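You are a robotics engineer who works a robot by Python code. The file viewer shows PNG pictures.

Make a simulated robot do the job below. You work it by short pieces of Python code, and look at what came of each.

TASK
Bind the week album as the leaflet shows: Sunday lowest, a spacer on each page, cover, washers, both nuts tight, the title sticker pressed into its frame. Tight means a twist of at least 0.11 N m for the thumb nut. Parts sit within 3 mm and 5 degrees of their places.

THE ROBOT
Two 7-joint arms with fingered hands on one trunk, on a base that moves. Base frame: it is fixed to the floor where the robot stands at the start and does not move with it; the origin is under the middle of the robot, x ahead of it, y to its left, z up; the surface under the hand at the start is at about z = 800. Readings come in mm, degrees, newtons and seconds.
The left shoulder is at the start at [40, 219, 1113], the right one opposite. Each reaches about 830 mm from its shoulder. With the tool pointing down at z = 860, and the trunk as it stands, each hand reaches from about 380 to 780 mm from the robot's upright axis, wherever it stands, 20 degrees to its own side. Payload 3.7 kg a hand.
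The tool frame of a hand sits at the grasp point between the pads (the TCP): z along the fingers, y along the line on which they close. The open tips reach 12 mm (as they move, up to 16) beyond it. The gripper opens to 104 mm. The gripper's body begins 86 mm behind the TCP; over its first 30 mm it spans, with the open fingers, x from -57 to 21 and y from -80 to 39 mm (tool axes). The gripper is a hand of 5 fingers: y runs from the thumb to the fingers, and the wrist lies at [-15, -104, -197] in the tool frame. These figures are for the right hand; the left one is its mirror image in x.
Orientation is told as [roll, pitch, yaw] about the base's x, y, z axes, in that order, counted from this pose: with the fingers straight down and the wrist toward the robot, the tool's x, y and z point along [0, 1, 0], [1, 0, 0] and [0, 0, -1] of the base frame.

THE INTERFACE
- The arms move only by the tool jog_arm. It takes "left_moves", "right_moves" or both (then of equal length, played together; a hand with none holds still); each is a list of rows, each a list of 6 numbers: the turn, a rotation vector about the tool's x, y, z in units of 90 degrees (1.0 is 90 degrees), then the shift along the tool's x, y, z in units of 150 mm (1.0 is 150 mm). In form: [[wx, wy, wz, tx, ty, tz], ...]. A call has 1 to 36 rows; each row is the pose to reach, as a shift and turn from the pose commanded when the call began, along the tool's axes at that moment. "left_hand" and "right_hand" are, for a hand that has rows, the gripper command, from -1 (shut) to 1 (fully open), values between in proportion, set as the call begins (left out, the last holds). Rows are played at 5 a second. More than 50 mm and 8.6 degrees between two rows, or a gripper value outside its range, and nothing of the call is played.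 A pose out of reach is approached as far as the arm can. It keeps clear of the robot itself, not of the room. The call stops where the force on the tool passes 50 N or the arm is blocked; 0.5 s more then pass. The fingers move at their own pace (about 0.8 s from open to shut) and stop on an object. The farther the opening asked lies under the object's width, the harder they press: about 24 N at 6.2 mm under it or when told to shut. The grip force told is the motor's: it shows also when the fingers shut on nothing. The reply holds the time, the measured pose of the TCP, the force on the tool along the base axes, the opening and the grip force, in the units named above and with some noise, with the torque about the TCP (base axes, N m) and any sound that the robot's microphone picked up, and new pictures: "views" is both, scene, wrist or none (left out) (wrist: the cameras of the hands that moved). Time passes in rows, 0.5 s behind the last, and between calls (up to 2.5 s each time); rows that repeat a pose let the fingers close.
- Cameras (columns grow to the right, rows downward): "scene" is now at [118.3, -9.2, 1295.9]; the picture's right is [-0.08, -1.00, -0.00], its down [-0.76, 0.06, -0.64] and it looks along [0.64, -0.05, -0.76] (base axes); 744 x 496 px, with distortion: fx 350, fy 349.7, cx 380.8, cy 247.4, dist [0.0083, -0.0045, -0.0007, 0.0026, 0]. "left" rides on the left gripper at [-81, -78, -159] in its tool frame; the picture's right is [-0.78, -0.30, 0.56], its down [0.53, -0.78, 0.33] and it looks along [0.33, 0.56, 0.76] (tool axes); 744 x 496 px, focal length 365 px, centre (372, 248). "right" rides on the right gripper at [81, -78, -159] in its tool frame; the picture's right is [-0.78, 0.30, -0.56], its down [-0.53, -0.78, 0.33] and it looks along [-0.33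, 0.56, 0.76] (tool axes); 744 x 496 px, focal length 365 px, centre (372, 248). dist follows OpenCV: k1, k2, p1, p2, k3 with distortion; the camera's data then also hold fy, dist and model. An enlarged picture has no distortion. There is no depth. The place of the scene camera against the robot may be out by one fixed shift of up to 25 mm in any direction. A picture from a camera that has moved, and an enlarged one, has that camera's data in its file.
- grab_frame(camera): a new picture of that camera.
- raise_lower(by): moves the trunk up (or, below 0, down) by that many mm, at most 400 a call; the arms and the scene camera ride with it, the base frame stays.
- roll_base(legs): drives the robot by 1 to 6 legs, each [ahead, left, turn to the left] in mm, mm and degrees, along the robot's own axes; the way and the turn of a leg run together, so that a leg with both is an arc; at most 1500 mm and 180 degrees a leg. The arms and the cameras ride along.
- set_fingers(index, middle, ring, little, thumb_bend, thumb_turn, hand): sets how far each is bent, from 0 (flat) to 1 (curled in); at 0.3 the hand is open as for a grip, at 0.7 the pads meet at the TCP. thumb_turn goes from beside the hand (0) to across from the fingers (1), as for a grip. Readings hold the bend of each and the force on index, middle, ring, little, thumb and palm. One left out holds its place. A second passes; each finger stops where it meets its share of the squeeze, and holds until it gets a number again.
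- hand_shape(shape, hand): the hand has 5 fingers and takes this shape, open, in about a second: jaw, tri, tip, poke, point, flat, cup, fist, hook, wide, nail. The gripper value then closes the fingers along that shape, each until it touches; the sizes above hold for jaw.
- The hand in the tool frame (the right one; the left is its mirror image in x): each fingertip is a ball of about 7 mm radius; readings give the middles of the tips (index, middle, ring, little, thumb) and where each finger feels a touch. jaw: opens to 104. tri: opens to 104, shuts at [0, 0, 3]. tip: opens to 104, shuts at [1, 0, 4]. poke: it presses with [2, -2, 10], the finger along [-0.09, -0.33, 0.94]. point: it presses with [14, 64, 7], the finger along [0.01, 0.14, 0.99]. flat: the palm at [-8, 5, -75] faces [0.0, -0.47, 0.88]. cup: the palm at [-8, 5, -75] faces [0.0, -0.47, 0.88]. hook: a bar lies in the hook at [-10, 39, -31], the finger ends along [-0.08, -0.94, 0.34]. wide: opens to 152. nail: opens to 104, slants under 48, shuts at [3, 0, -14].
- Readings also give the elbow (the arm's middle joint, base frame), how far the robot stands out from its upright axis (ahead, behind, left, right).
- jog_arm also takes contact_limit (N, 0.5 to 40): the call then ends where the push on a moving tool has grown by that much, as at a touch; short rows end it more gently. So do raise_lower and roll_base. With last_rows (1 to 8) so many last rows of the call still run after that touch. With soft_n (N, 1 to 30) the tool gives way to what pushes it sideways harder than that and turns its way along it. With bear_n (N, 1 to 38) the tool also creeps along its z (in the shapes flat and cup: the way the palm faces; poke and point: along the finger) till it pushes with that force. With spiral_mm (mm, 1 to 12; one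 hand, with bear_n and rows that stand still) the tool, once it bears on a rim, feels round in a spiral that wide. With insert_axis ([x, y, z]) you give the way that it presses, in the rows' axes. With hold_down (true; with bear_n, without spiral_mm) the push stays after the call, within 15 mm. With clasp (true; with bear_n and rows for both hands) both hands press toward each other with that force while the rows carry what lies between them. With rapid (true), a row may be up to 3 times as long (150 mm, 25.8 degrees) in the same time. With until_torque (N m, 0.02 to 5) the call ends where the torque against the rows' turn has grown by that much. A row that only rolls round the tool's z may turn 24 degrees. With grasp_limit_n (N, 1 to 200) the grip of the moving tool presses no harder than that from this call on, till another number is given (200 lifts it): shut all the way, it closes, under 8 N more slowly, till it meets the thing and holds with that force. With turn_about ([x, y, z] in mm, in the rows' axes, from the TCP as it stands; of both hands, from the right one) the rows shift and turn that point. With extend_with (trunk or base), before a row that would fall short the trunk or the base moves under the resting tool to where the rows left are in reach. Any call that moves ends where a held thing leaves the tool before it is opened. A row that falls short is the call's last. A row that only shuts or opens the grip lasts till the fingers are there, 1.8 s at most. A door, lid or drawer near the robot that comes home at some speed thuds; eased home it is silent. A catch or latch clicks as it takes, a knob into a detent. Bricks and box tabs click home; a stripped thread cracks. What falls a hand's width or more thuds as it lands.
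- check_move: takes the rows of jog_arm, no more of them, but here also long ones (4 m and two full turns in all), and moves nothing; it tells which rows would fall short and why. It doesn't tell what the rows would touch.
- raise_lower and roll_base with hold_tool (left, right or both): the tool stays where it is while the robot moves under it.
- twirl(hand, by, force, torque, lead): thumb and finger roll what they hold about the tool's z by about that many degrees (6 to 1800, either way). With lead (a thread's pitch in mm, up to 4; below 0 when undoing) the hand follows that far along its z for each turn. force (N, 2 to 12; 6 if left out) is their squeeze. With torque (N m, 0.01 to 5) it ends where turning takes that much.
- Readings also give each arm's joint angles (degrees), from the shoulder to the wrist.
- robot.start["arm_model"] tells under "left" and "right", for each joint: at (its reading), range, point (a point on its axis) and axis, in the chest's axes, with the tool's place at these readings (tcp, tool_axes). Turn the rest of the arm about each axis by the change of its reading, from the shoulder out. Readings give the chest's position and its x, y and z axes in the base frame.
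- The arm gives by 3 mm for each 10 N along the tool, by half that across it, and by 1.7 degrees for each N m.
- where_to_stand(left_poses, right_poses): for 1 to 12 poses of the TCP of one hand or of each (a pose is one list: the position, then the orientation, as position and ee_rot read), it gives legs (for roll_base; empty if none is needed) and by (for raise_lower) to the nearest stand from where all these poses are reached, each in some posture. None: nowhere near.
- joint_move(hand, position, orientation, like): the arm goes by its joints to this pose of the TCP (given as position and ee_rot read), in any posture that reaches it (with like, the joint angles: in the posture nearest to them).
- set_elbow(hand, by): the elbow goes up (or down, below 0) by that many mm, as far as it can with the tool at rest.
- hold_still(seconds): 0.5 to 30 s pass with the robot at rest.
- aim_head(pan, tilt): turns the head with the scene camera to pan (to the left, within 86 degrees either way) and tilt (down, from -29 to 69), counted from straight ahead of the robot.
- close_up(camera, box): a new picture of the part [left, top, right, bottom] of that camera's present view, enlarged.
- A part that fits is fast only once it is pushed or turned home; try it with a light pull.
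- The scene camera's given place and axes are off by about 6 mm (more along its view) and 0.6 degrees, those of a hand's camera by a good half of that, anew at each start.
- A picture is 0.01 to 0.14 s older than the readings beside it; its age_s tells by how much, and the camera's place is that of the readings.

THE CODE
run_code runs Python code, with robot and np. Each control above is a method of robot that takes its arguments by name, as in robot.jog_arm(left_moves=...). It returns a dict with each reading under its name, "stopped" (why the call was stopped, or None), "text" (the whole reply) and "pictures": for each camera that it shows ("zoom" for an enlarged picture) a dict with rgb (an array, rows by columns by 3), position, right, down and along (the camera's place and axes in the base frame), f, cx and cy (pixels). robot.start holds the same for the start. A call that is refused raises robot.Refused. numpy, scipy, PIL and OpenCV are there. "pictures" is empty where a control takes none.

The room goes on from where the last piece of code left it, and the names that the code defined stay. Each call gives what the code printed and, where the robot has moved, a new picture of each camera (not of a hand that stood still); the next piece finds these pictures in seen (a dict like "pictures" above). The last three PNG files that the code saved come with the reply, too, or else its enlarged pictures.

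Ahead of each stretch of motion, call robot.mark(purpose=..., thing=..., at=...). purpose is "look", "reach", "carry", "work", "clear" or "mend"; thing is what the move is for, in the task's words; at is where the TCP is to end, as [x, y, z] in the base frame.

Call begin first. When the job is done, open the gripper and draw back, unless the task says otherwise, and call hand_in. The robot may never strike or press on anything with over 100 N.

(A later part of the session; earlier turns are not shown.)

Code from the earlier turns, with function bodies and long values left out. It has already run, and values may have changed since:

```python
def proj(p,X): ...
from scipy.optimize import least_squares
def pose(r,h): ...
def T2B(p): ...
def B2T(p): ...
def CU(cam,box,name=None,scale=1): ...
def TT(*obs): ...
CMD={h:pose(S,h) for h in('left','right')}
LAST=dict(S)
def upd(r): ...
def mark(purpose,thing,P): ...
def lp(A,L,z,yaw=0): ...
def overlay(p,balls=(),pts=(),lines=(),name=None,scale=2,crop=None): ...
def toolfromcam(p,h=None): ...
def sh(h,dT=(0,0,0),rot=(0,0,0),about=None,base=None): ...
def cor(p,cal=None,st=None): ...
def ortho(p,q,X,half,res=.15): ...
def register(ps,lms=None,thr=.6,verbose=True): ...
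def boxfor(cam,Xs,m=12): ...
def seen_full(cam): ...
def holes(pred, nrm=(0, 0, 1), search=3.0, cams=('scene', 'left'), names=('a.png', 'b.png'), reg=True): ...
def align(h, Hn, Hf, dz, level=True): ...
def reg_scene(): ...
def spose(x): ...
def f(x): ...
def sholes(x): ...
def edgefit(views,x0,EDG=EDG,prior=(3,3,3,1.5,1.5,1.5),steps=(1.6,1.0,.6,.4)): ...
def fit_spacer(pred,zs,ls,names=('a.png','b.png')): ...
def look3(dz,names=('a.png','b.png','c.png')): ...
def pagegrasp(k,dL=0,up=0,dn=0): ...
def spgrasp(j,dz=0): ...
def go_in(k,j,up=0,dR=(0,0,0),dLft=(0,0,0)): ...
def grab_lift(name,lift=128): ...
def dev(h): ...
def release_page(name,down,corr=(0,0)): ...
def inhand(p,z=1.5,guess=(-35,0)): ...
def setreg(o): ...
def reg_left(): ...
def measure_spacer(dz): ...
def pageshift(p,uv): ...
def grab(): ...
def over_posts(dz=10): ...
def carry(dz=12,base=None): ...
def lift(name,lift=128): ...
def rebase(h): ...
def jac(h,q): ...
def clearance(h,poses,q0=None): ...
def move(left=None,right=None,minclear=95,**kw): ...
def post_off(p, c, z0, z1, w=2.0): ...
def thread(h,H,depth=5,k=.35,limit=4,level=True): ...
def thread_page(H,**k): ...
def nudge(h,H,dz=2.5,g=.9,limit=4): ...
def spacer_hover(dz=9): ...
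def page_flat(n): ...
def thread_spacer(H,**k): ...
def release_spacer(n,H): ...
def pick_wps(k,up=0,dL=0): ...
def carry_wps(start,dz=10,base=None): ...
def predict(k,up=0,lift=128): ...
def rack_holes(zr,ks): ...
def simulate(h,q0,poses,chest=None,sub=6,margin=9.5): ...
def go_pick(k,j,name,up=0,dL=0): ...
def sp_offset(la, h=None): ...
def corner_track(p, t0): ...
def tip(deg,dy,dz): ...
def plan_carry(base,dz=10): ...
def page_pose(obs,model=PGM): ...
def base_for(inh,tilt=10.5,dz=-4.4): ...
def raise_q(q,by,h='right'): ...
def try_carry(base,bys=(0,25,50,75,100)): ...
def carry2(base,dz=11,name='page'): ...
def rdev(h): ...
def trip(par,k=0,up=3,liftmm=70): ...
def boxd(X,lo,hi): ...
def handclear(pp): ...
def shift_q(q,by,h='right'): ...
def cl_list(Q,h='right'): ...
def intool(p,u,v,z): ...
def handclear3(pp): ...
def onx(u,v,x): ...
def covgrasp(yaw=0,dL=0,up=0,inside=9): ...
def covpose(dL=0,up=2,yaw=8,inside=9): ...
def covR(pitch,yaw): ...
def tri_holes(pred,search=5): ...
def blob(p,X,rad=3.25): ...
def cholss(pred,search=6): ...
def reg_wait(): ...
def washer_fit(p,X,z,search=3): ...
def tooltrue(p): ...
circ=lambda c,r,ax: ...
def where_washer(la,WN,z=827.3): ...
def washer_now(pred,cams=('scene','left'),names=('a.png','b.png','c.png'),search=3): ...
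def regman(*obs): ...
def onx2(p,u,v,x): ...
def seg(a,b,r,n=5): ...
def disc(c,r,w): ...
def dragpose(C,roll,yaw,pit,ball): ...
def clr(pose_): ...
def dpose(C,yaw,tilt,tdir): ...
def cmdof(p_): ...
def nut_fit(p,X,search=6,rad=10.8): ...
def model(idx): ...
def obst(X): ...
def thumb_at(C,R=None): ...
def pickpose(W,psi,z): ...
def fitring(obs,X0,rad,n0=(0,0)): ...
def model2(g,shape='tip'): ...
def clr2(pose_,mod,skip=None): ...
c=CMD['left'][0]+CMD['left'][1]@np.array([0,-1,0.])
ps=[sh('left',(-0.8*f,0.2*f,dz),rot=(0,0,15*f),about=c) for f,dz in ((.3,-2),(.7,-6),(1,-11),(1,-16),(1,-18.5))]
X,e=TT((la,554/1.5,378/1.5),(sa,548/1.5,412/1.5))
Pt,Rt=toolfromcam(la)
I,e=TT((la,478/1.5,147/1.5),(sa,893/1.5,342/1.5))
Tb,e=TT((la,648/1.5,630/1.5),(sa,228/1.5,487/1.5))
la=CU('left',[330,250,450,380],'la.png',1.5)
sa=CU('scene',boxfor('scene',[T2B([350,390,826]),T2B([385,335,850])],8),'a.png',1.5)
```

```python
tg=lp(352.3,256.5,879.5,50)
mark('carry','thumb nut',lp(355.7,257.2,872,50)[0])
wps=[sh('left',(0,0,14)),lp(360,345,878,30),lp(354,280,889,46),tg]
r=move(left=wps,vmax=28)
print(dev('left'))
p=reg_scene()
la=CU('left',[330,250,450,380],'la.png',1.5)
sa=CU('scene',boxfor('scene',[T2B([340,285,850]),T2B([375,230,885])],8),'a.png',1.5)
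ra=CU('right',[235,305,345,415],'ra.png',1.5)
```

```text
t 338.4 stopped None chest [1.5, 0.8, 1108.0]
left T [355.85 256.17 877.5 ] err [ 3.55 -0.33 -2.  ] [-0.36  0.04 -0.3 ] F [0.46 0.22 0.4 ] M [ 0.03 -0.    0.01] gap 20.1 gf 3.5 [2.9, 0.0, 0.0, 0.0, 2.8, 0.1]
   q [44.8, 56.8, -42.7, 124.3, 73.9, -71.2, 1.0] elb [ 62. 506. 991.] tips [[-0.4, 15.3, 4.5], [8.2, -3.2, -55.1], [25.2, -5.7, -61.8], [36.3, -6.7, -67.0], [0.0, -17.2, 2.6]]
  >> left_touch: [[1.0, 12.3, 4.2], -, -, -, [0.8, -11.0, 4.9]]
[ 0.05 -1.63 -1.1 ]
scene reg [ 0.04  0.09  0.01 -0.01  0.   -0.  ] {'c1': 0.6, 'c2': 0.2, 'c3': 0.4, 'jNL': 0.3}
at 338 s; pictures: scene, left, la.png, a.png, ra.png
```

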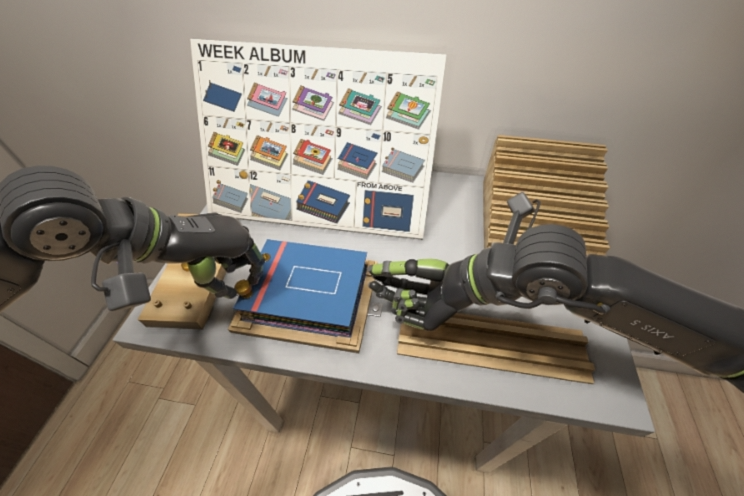

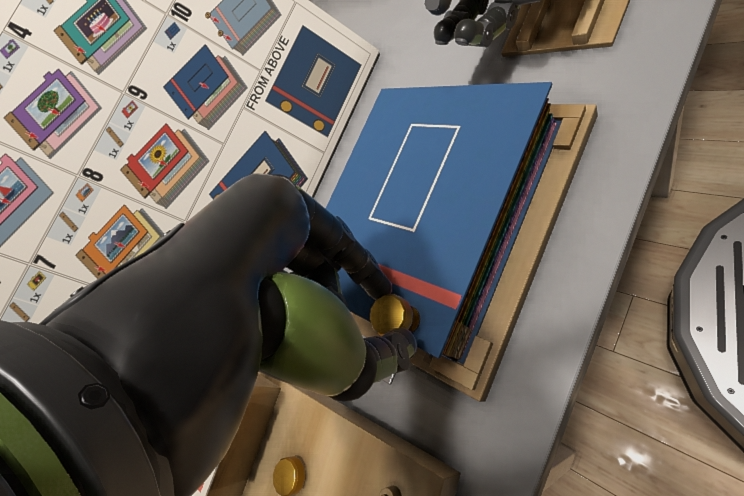

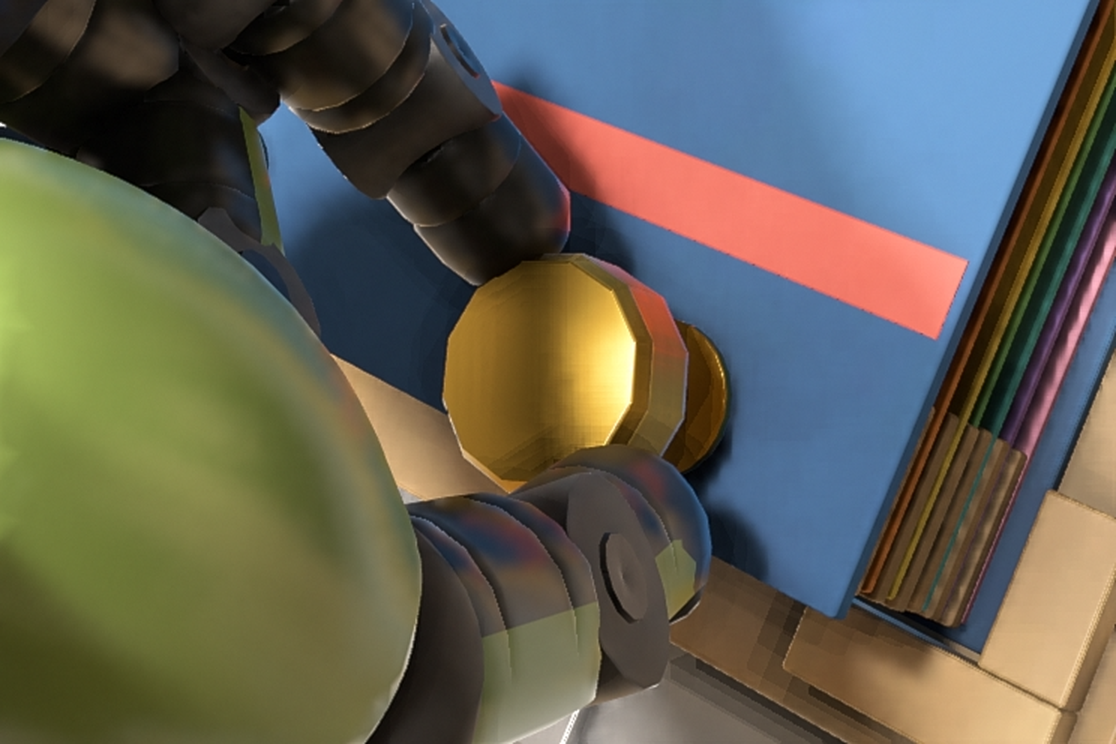

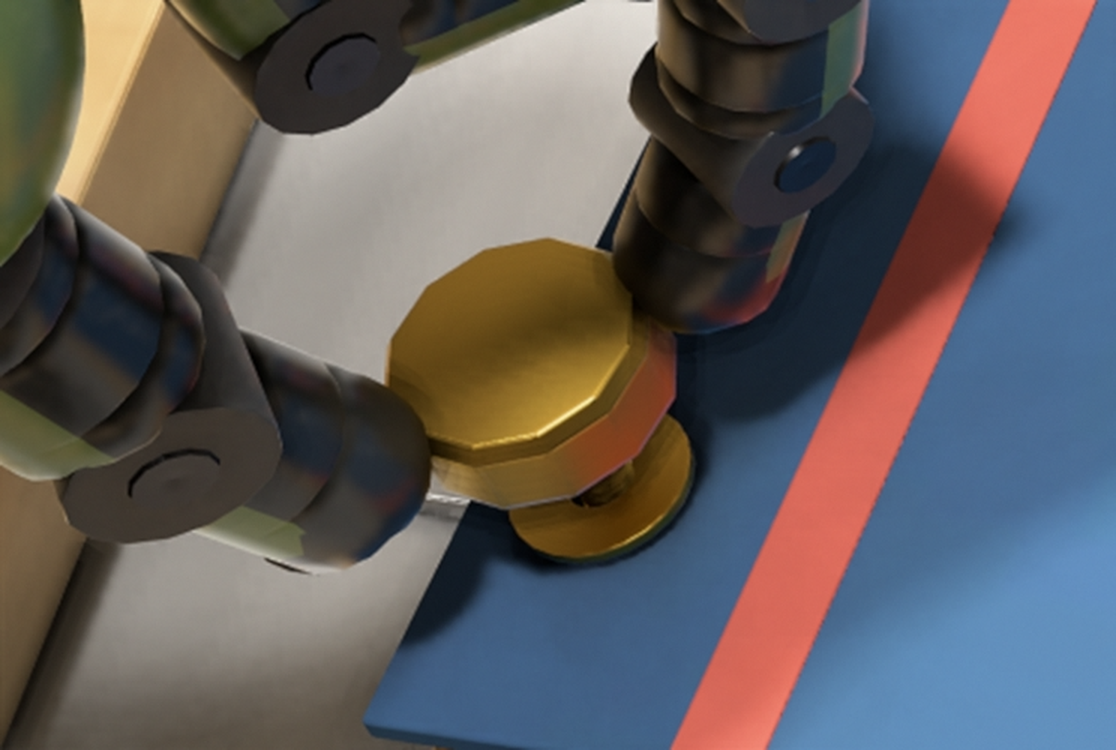

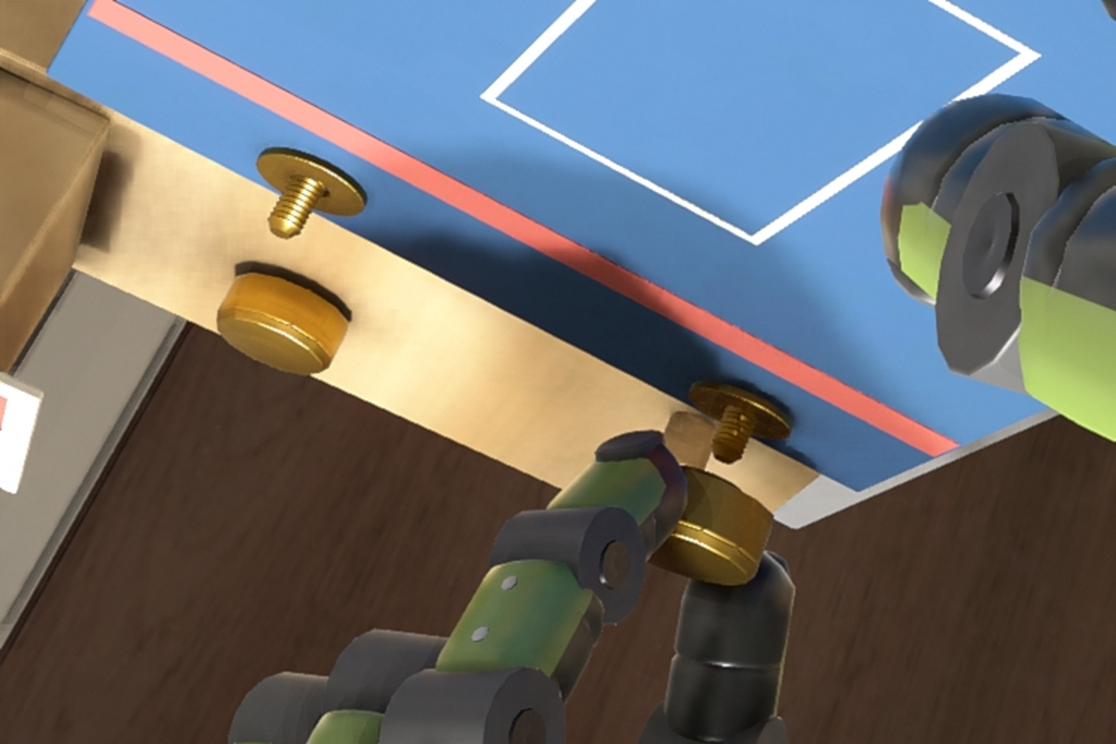

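```python
lb=CU('left',[340,105,490,255],'lb.png',1.5)
regman((ra,'PN',727/1.5,459/1.5),(ra,'PF',284/1.5,232/1.5),(ra,'fBL',758/1.5,245/1.5),(ra,'fTL',480/1.5,97/1.5),(ra,'fBR',1042/1.5,56/1.5))
top_l=np.array([(444,400),(451,345),(527,262),(573,263),(613,291),(635,343),(633,402),(503,483),(462,453)])/1.5
top_s=np.array([(632,303),(628,345),(594,398),(538,437),(475,449),(425,433),(390,350),(418,297),(465,260),(520,240)])/1.5
x,res=fitring([(sa,top_s),(la,top_l)],[355.7,257,877],10.75);print(x,res)
def nutlines(c,n=(0,0),ph=0):
    n=np.array([n[0],n[1],1.]);n/=np.linalg.norm(n);a=np.cross([0,1,0],n);a/=np.linalg.norm(a);b=np.cross(n,a)
    t=np.radians(ph+np.arange(13)*30)[:,None];ring=np.cos(t)*a+np.sin(t)*b
    return [[T2B(v) for v in c+r_*ring-n*d] for r_,d in((10.75,0),(12,1.3),(12,9.2))]
rb=CU('right',[285,355,325,395])
for p_,nm in((sa,'a.png'),(rb,'ra.png')):
    overlay(p_,lines=nutlines(x[:3],x[3:],5)+[[T2B([355.7,257.15,854]),T2B([355.7,257.15,880])]],name=nm,scale=1.5)
```

```text
right reg [ 0.4  -0.79  0.6  -0.29 -0.36 -0.04] [1.3 1.2 1.8 1.3 0.8]
[355.58 258.85 876.44  -0.01   0.08] [-0.36 -0.21 -0.    0.21 -0.05 -0.55 -0.24  0.09  0.14  0.13 -0.05 -0.36 -0.18 -0.06  0.06  0.01  0.02 -0.34  0.04]
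at 338 s; pictures: lb.png, a.png, ra.png
```

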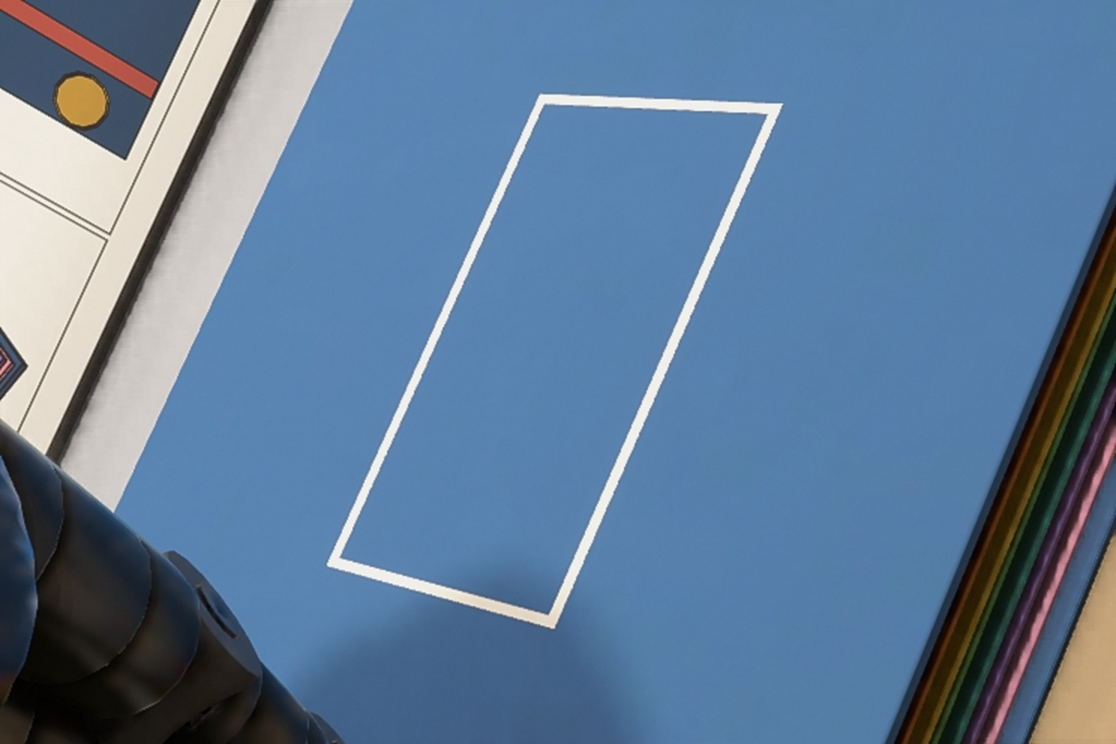

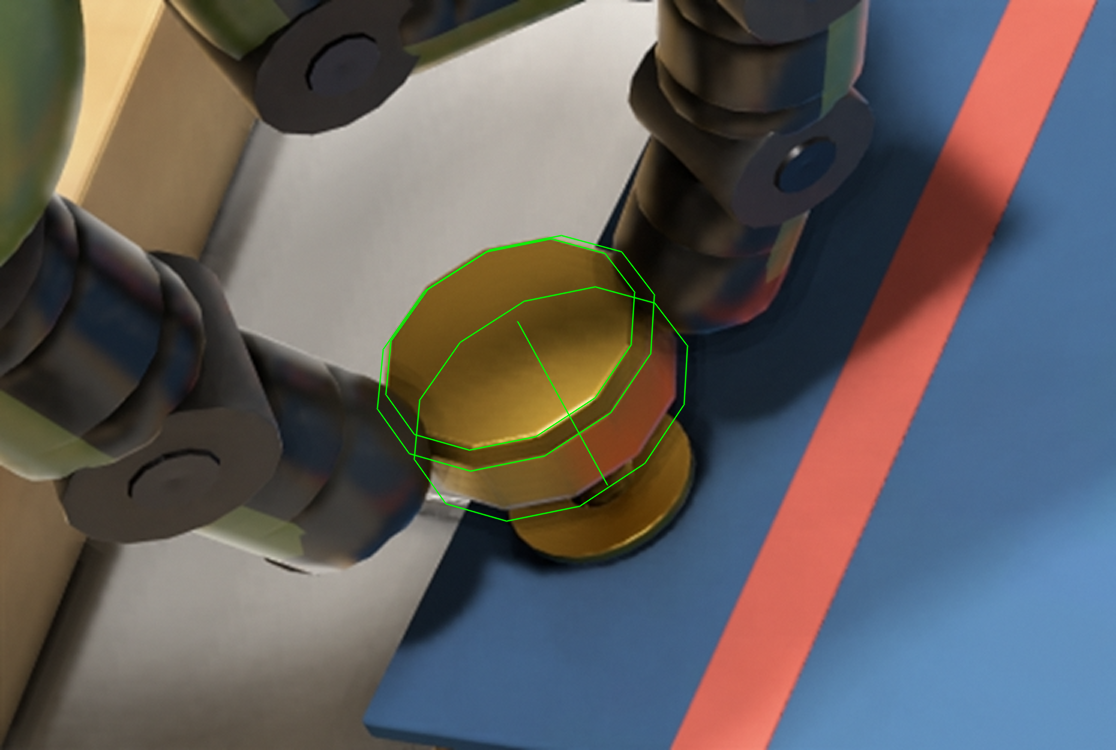

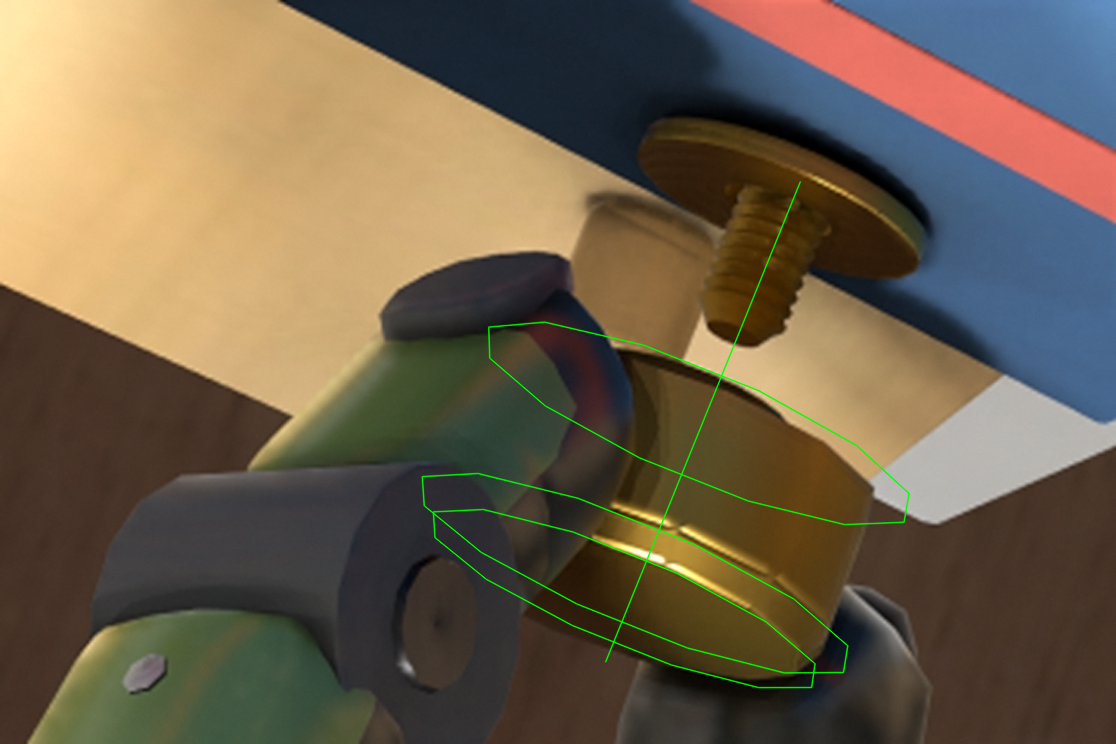

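```python
regman((lb,'fTL',327/1.5,566/1.5),(lb,'fBL',555/1.5,629/1.5),(lb,'fTR',539/1.5,94/1.5),(lb,'fBR',783/1.5,104/1.5))
def nutpts(x,S):
    c=x[:3];n=np.array([x[3],x[4],1.]);n/=np.linalg.norm(n);a=np.cross([0,1,0],n);a/=np.linalg.norm(a);b=np.cross(n,a)
    t=np.radians(x[5]+np.arange(12)*30)[:,None];ring=np.cos(t)*a+np.sin(t)*b
    return [T2B(c+r_*ring-n*d) for r_,d in((S[0],0),(S[1],S[2]),(S[1],S[3]))]
def fitnut(obs,x0,S0,free=False,sc=1.5):
    def f(z):
        x=z[:6];S=z[6:] if free else S0;Rg=nutpts(x,S);out=[]
        for p_,rings in obs:
            q=cor(p_)
            for k,uvs in enumerate(rings):
                if not len(uvs): continue
                U=proj(q,Rg[k]);ppm=q['f']/np.linalg.norm(T2B(x[:3])-q['position'])
                for uv in np.array(uvs)/sc:
                    d=U-uv;out+=list(d[np.argmin(np.linalg.norm(d,axis=1))]/ppm)
        return np.array(out)
    best=None
    for ph in (0,8,15,22):
        z0=np.r_[x0[:3],0,0,ph,S0 if free else []];s=least_squares(f,z0,loss='soft_l1',f_scale=.2)
        if best is None or s.cost<best.cost: best=s
    print('nut',best.x.round(2),'tilt deg',np.degrees(best.x[3:5]).round(1),'rms',np.sqrt((best.fun**2).mean()).round(2),'max',np.abs(best.fun).max().round(2));return best.x
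os_=(sa,[[(632,303),(628,345),(594,398),(538,437),(475,449),(425,433)][1:],[(607,410),(545,453),(476,464)],[(675,395),(636,456),(573,497),(507,508),(449,493)]])
ol=(la,[[(573,263),(613,291),(635,343),(633,402),(503,483),(462,453),(444,400),(451,345),(527,262)],[(580,254),(626,285),(652,342),(649,410)],[(663,298),(688,354),(684,418)]])
or_=(rb,[[(665,563),(755,608)],[(672,530),(773,577)],[(823,441),(874,488)]])
z=fitnut([os_,ol],[355.6,258.5,876.5],[10.5,11.5,1.2,8.3],free=True)
z=fitnut([os_,ol,or_],[355.6,258.5,876.5],[10.5,11.5,1.2,8.3],free=True)
SN=z[6:]
for p_,nm in((sa,'a.png'),(rb,'ra.png'),(la,'la.png')):
    overlay(p_,lines=[list(g)+[g[0]] for g in nutpts(z[:6],SN)]+[[T2B([355.7,257.15,854]),T2B([355.7,257.15,880])]],name=nm,scale=1.5)
```

```text
left reg [-0.2   0.4  -0.59  0.05  0.01  0.02] [0.2 0.1 0.4 0.2]
nut [355.72 259.02 876.19  -0.04   0.05  35.84  10.46  11.46   1.1    8.4 ] tilt deg [-2.5  2.6] rms 0.16 max 0.62
nut [355.77 259.08 876.19  -0.04   0.05   6.06  10.49  11.42   1.34   8.42] tilt deg [-2.3  2.9] rms 0.23 max 0.78
at 338 s; pictures: a.png, ra.png, la.png
```

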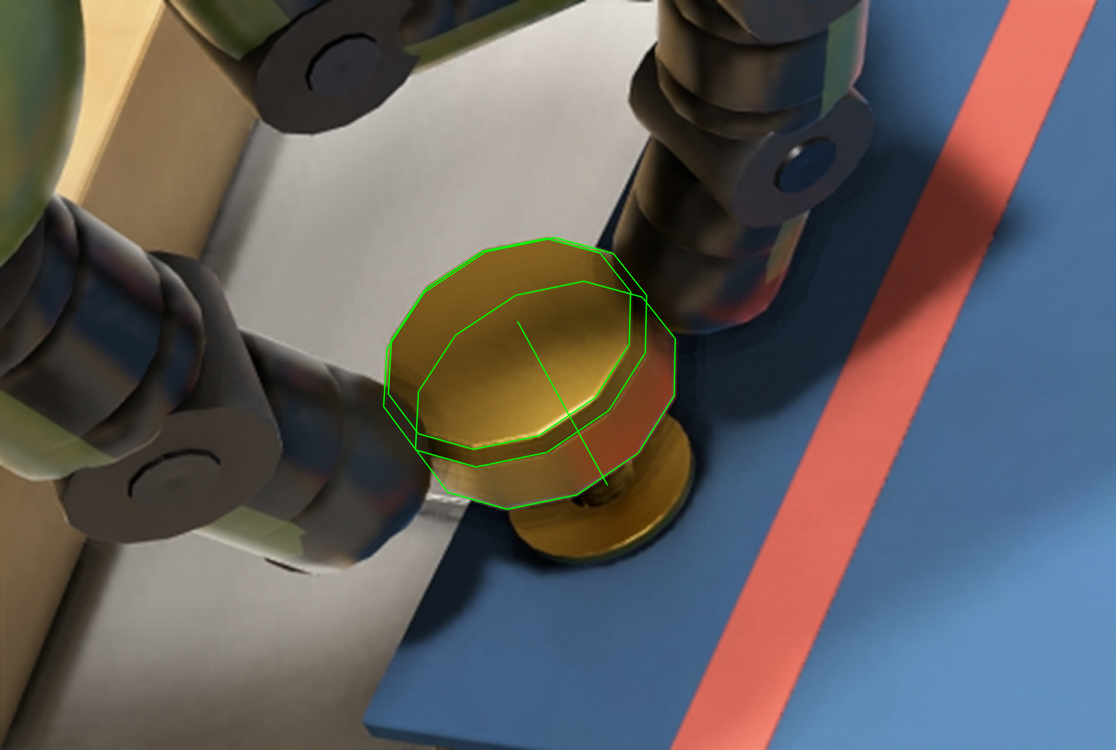

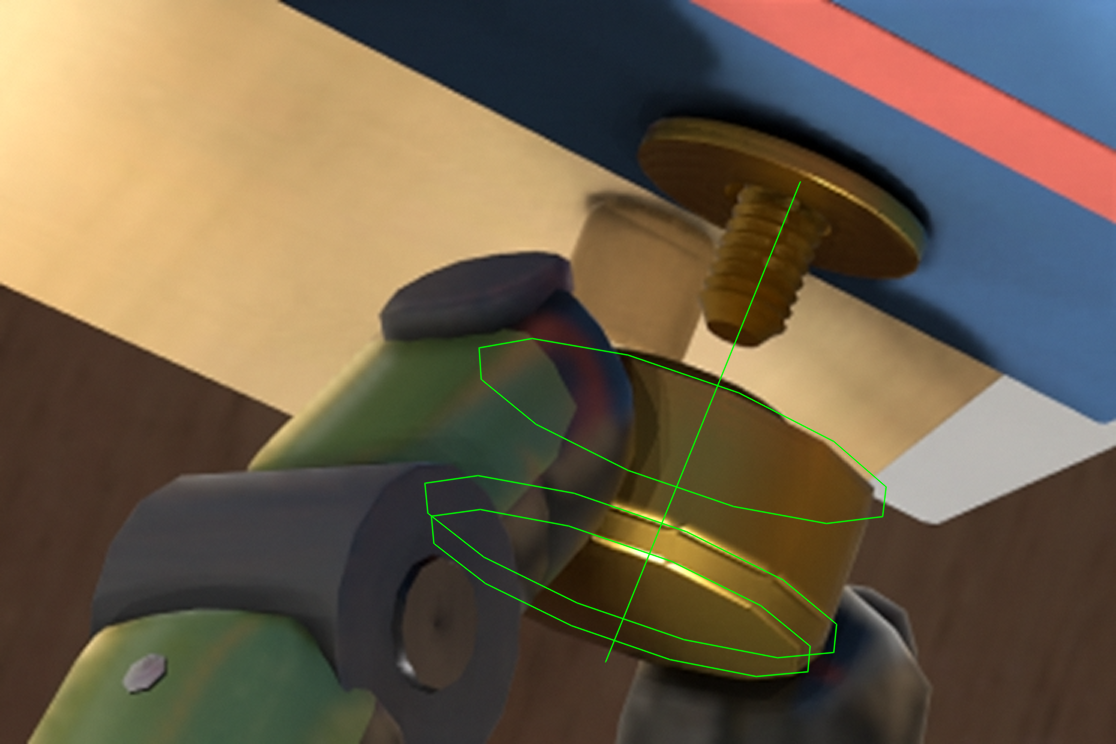

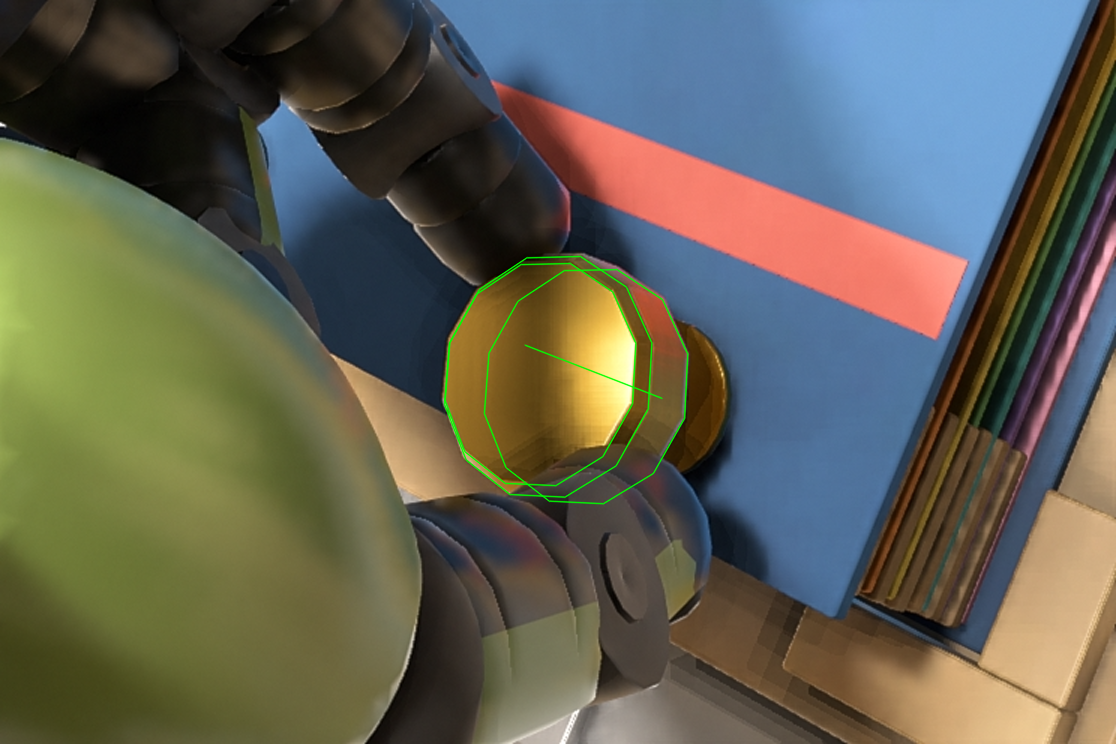

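```python
c=T2B([356.2,258.55,865.7])+ (CMD['left'][0]-pose(LAST,'left')[0])
base=sh('left',(-0.5,-1.4,0),rot=(2.0,1.6,0),about=c)
ps=[sh('left',(0,0,dz),base=base) for dz in (0,-1,-2,-3,-4,-5,-6,-7,-8)]
r=move(left=ps,raw=True,contact_limit=1.5)
la=CU('left',[330,250,450,380],'la.png',1.5)
sa=CU('scene',boxfor('scene',[T2B([340,285,850]),T2B([375,230,885])],8),'a.png',1.5)
rb=CU('right',[285,355,325,395],'ra.png',1.5)
```

```text
t 340.7 stopped stopped in row 9 (left hand): the force on the tool changed by as much as was asked; the commanded pose now lies on the row's line, as far along as the tool got chest [1.7, 0.6, 1109.7]
left T [354.88 254.69 870.8 ] err [0. 0. 0.] [0. 0. 0.] F [ 0.67 -1.07  1.1 ] M [-0.01  0.03 -0.02] gap 20.3 gf 3.9 [2.9, 0.0, 0.0, 0.0, 2.4, 0.0]
   q [46.2, 55.1, -44.4, 124.1, 72.0, -74.1, 2.7] elb [ 74. 505. 988.] tips [[-0.4, 15.3, 4.5], [8.2, -3.2, -55.1], [25.2, -5.7, -61.8], [36.3, -6.7, -67.0], [0.2, -16.0, 3.0]]
  >> left_touch: [[0.7, 10.7, 4.0], -, -, -, [-0.2, -11.4, 5.5]]
STOP: stopped in row 9 (left hand): the force on the tool changed by as much as was asked; the commanded pose now lies on the row's line, as far along as the tool got
at 341 s; pictures: scene, left, la.png, a.png, ra.png
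```

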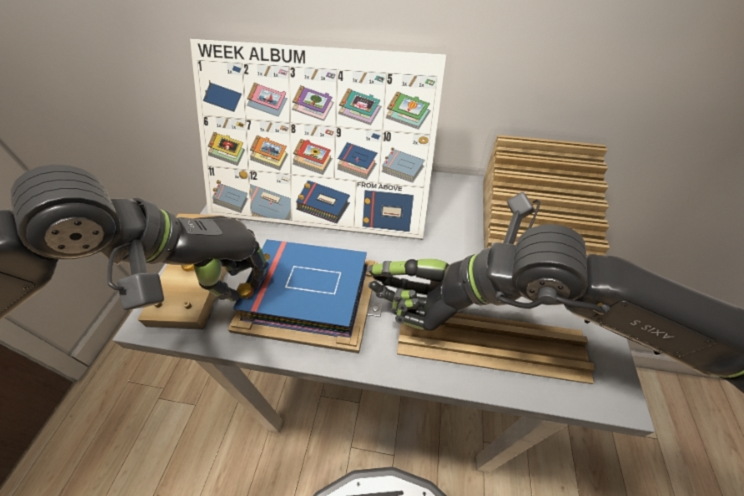

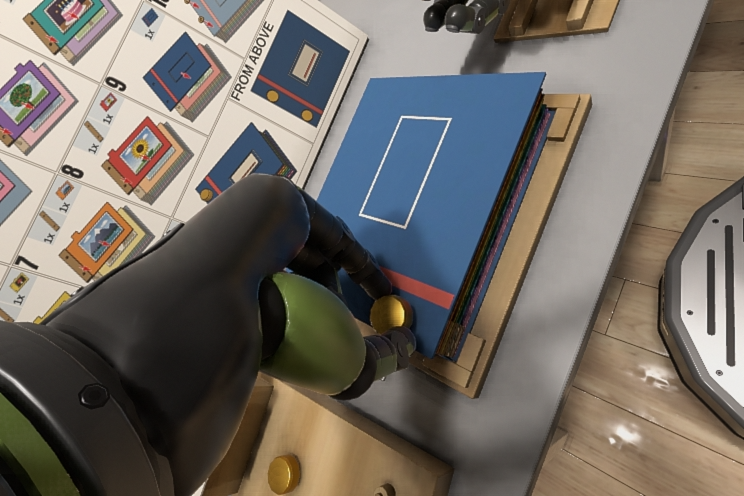

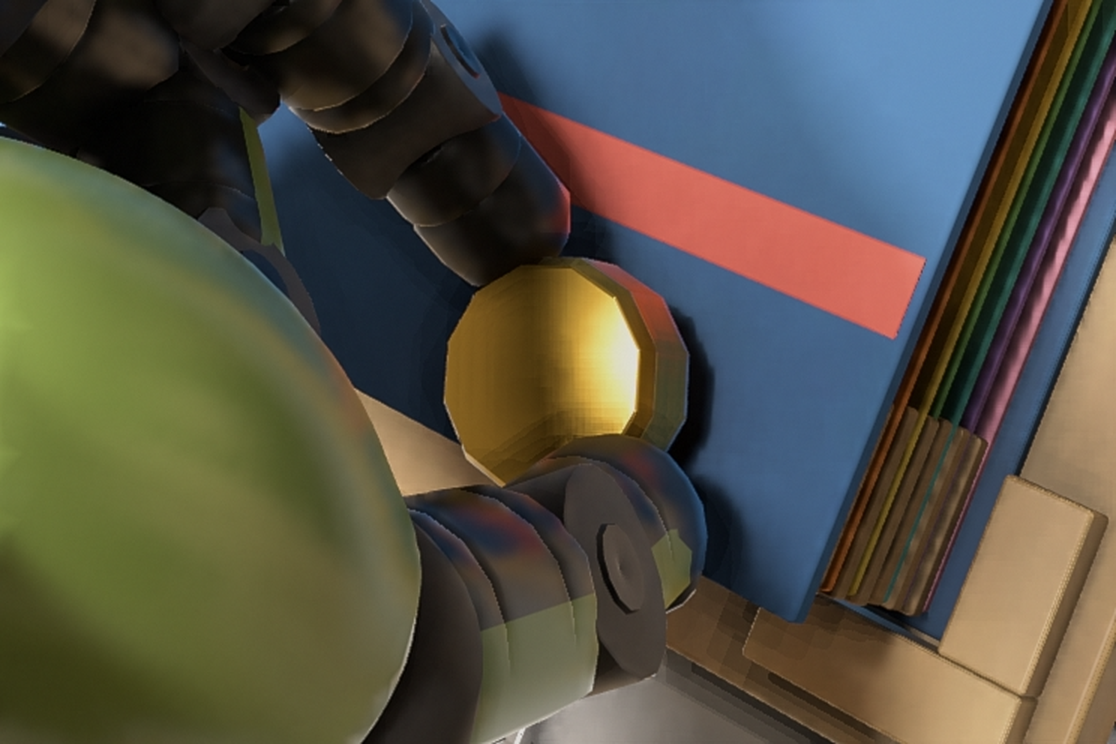

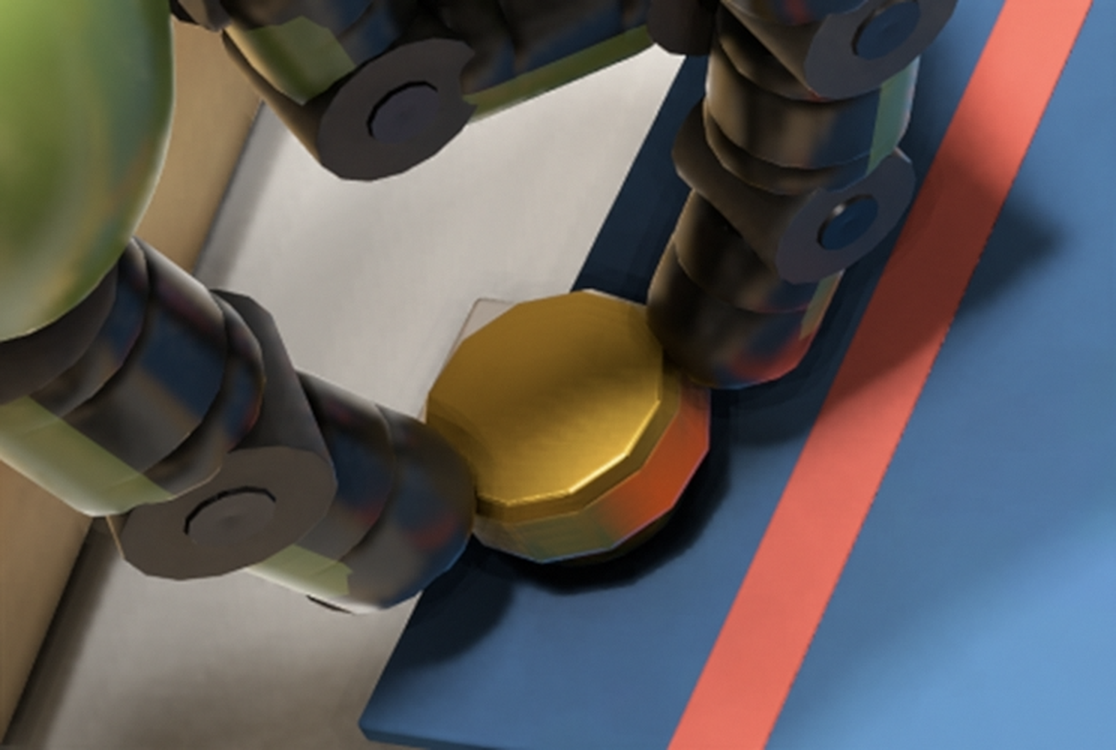

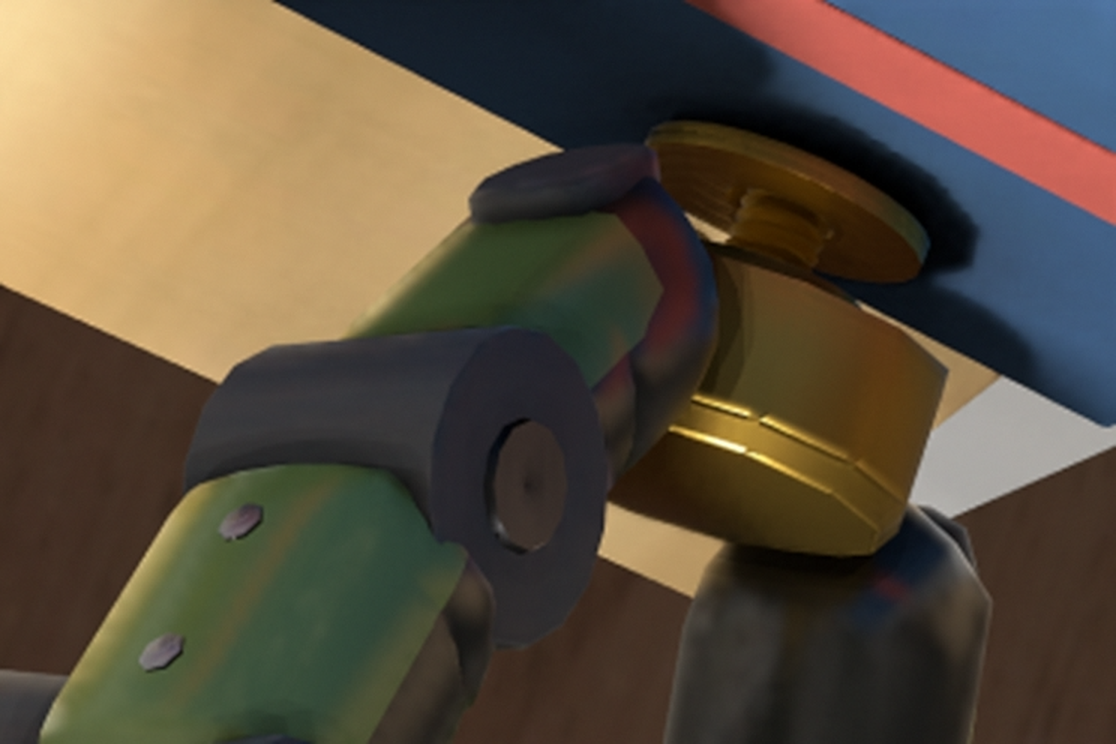

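```python
p=reg_scene()
lb=CU('left',[340,100,490,250],'lb.png',1.5)
rc=CU('right',[235,305,345,415],'rc.png',1.5)
```

```text
scene reg [ 0.01  0.05 -0.03 -0.01 -0.   -0.  ] {'c1': 0.3, 'c2': 0.1, 'c3': 0.1, 'jNL': 0.1}
at 341 s; pictures: lb.png, rc.png
```

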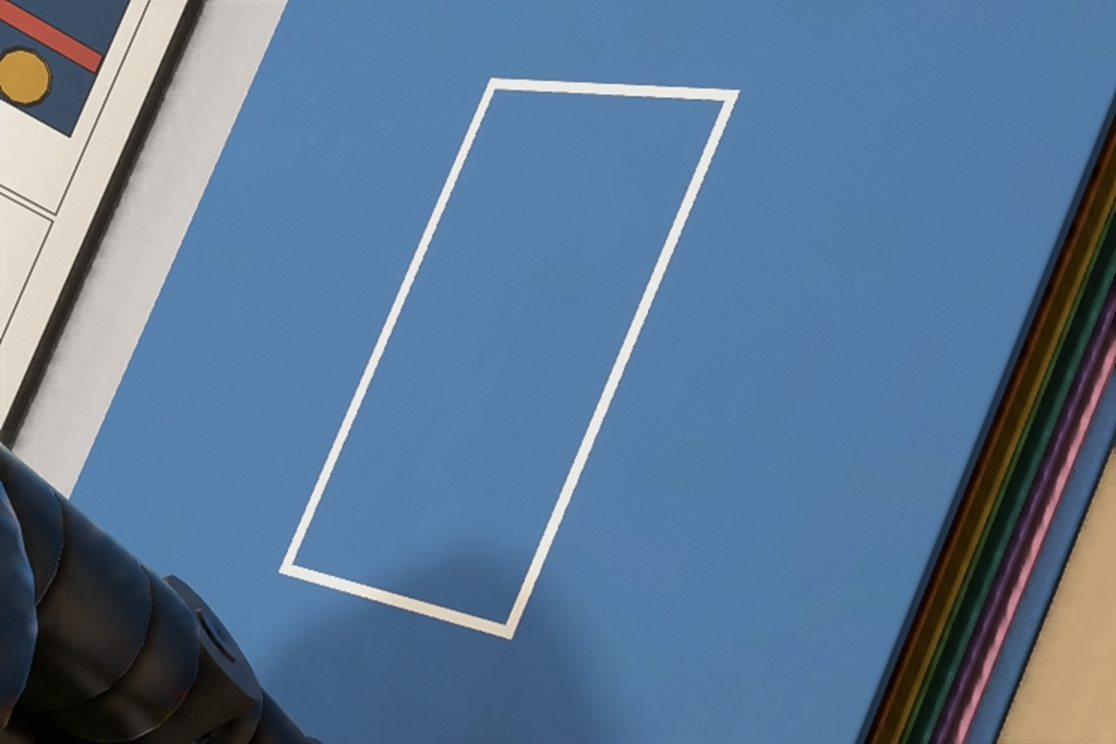

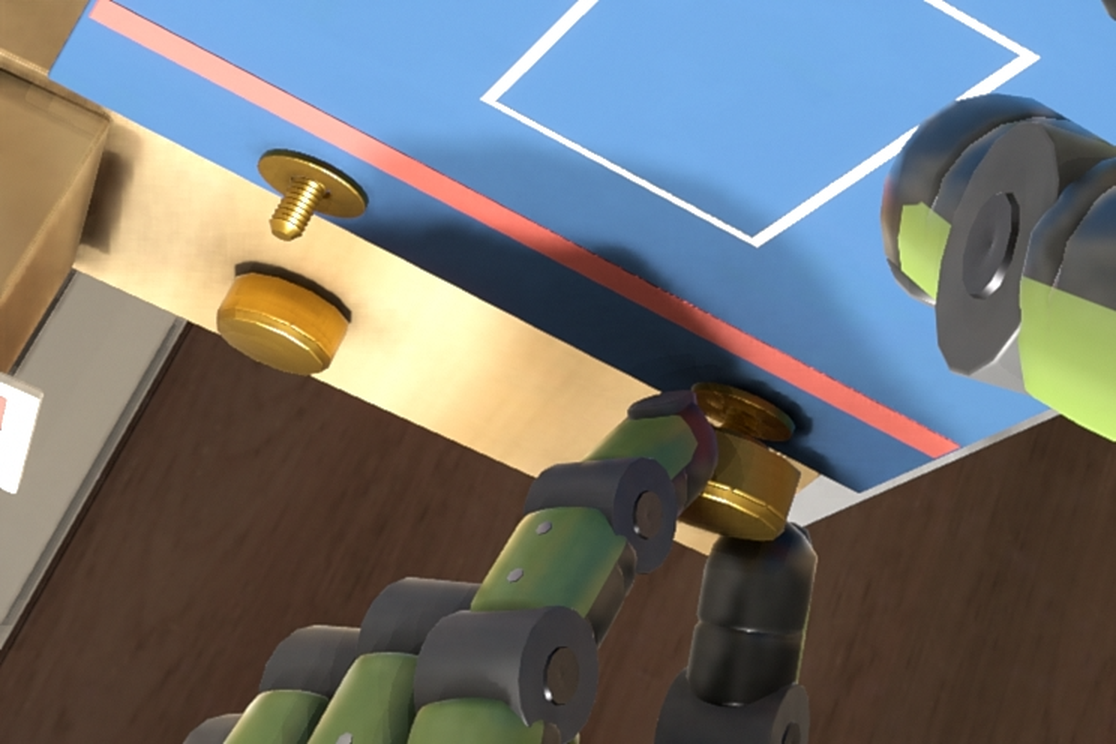

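```python
mark('work','thumb nut',lp(355.7,257.2,866,50)[0])
r=upd(robot.twirl(hand='left',by=360,force=6,torque=0.15,lead=0.8))
print(r['text'][:1800])
la=CU('left',[330,250,450,380],'la.png',1.5)
sa=CU('scene',boxfor('scene',[T2B([340,285,850]),T2B([375,230,885])],8),'a.png',1.5)
rb=CU('right',[285,355,325,395],'ra.png',1.5)
```

```text
clock: 361.2
left_position: [404.4, 162.6, 870.4]
left_ee_rot: [0.3, 2.4, -53.8]
left_force: [-0.6, -0.2, -0.5]
left_moment: [0.02, 0.0, 0.01]
left_finger_gap: 31.8
left_gripper_force: 0.1
left_shape: tip
left_bend: [0.59, 0.93, 0.95, 0.96, 0.59, 1.0]
left_finger forces: [0.0, 0.0, 0.0, 0.0, 0.0, 0.0]
left_fingertips: [[-0.3, 20.3, 3.0], [7.9, -2.8, -46.8], [24.3, -7.0, -54.6], [36.5, -8.7, -60.8], [1.1, -21.1, 2.3]]
left_joint angles: [46.1, 55.1, -44.5, 124.1, 71.9, -74.0, 2.6]
left_elbow: [191.2, 472.8, 987.7]
right_position: [401.6, -28.4, 884.1]
right_ee_rot: [28.2, 84.3, -82.1]
right_force: [0.5, -0.5, -0.8]
right_moment: [0.01, 0.01, 0.04]
right_finger_gap: 11.7
right_gripper_force: 0.0
right_shape: tri
right_bend: [0.66, 0.66, 0.95, 0.96, 0.65, 1.0]
right_finger forces: [0.0, 0.0, 0.1, 0.1, 0.1, 0.0]
right_fingertips: [[8.9, 12.3, 4.2], [-9.3, 12.5, 4.4], [-24.7, -6.3, -54.9], [-35.7, -7.8, -61.8], [-0.1, -13.9, 2.7]]
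right_joint angles: [37.5, 49.4, -52.6, 129.7, -117.2, 56.2, -5.7]
right_elbow: [182.2, -450.2, 942.9]
trunk travel left (down, up): [-347.0, 125.0]
robot x, y, heading: [2.8, -2.2, -0.0]
stands out: [471.0, 376.0, 548.0, 524.0]
chest position: [1.7, 0.8, 1109.7]
chest axes: [[1.0, 0.0, -0.0011], [0.0, 1.0, -0.0002], [0.0011, 0.0002, 1.0]]
head pan, tilt: [-4.4, 49.8]
stops so far: 1
fingers rolled: 360.0
strokes: 10
at 361 s; pictures: scene, left, la.png, a.png, ra.png
```

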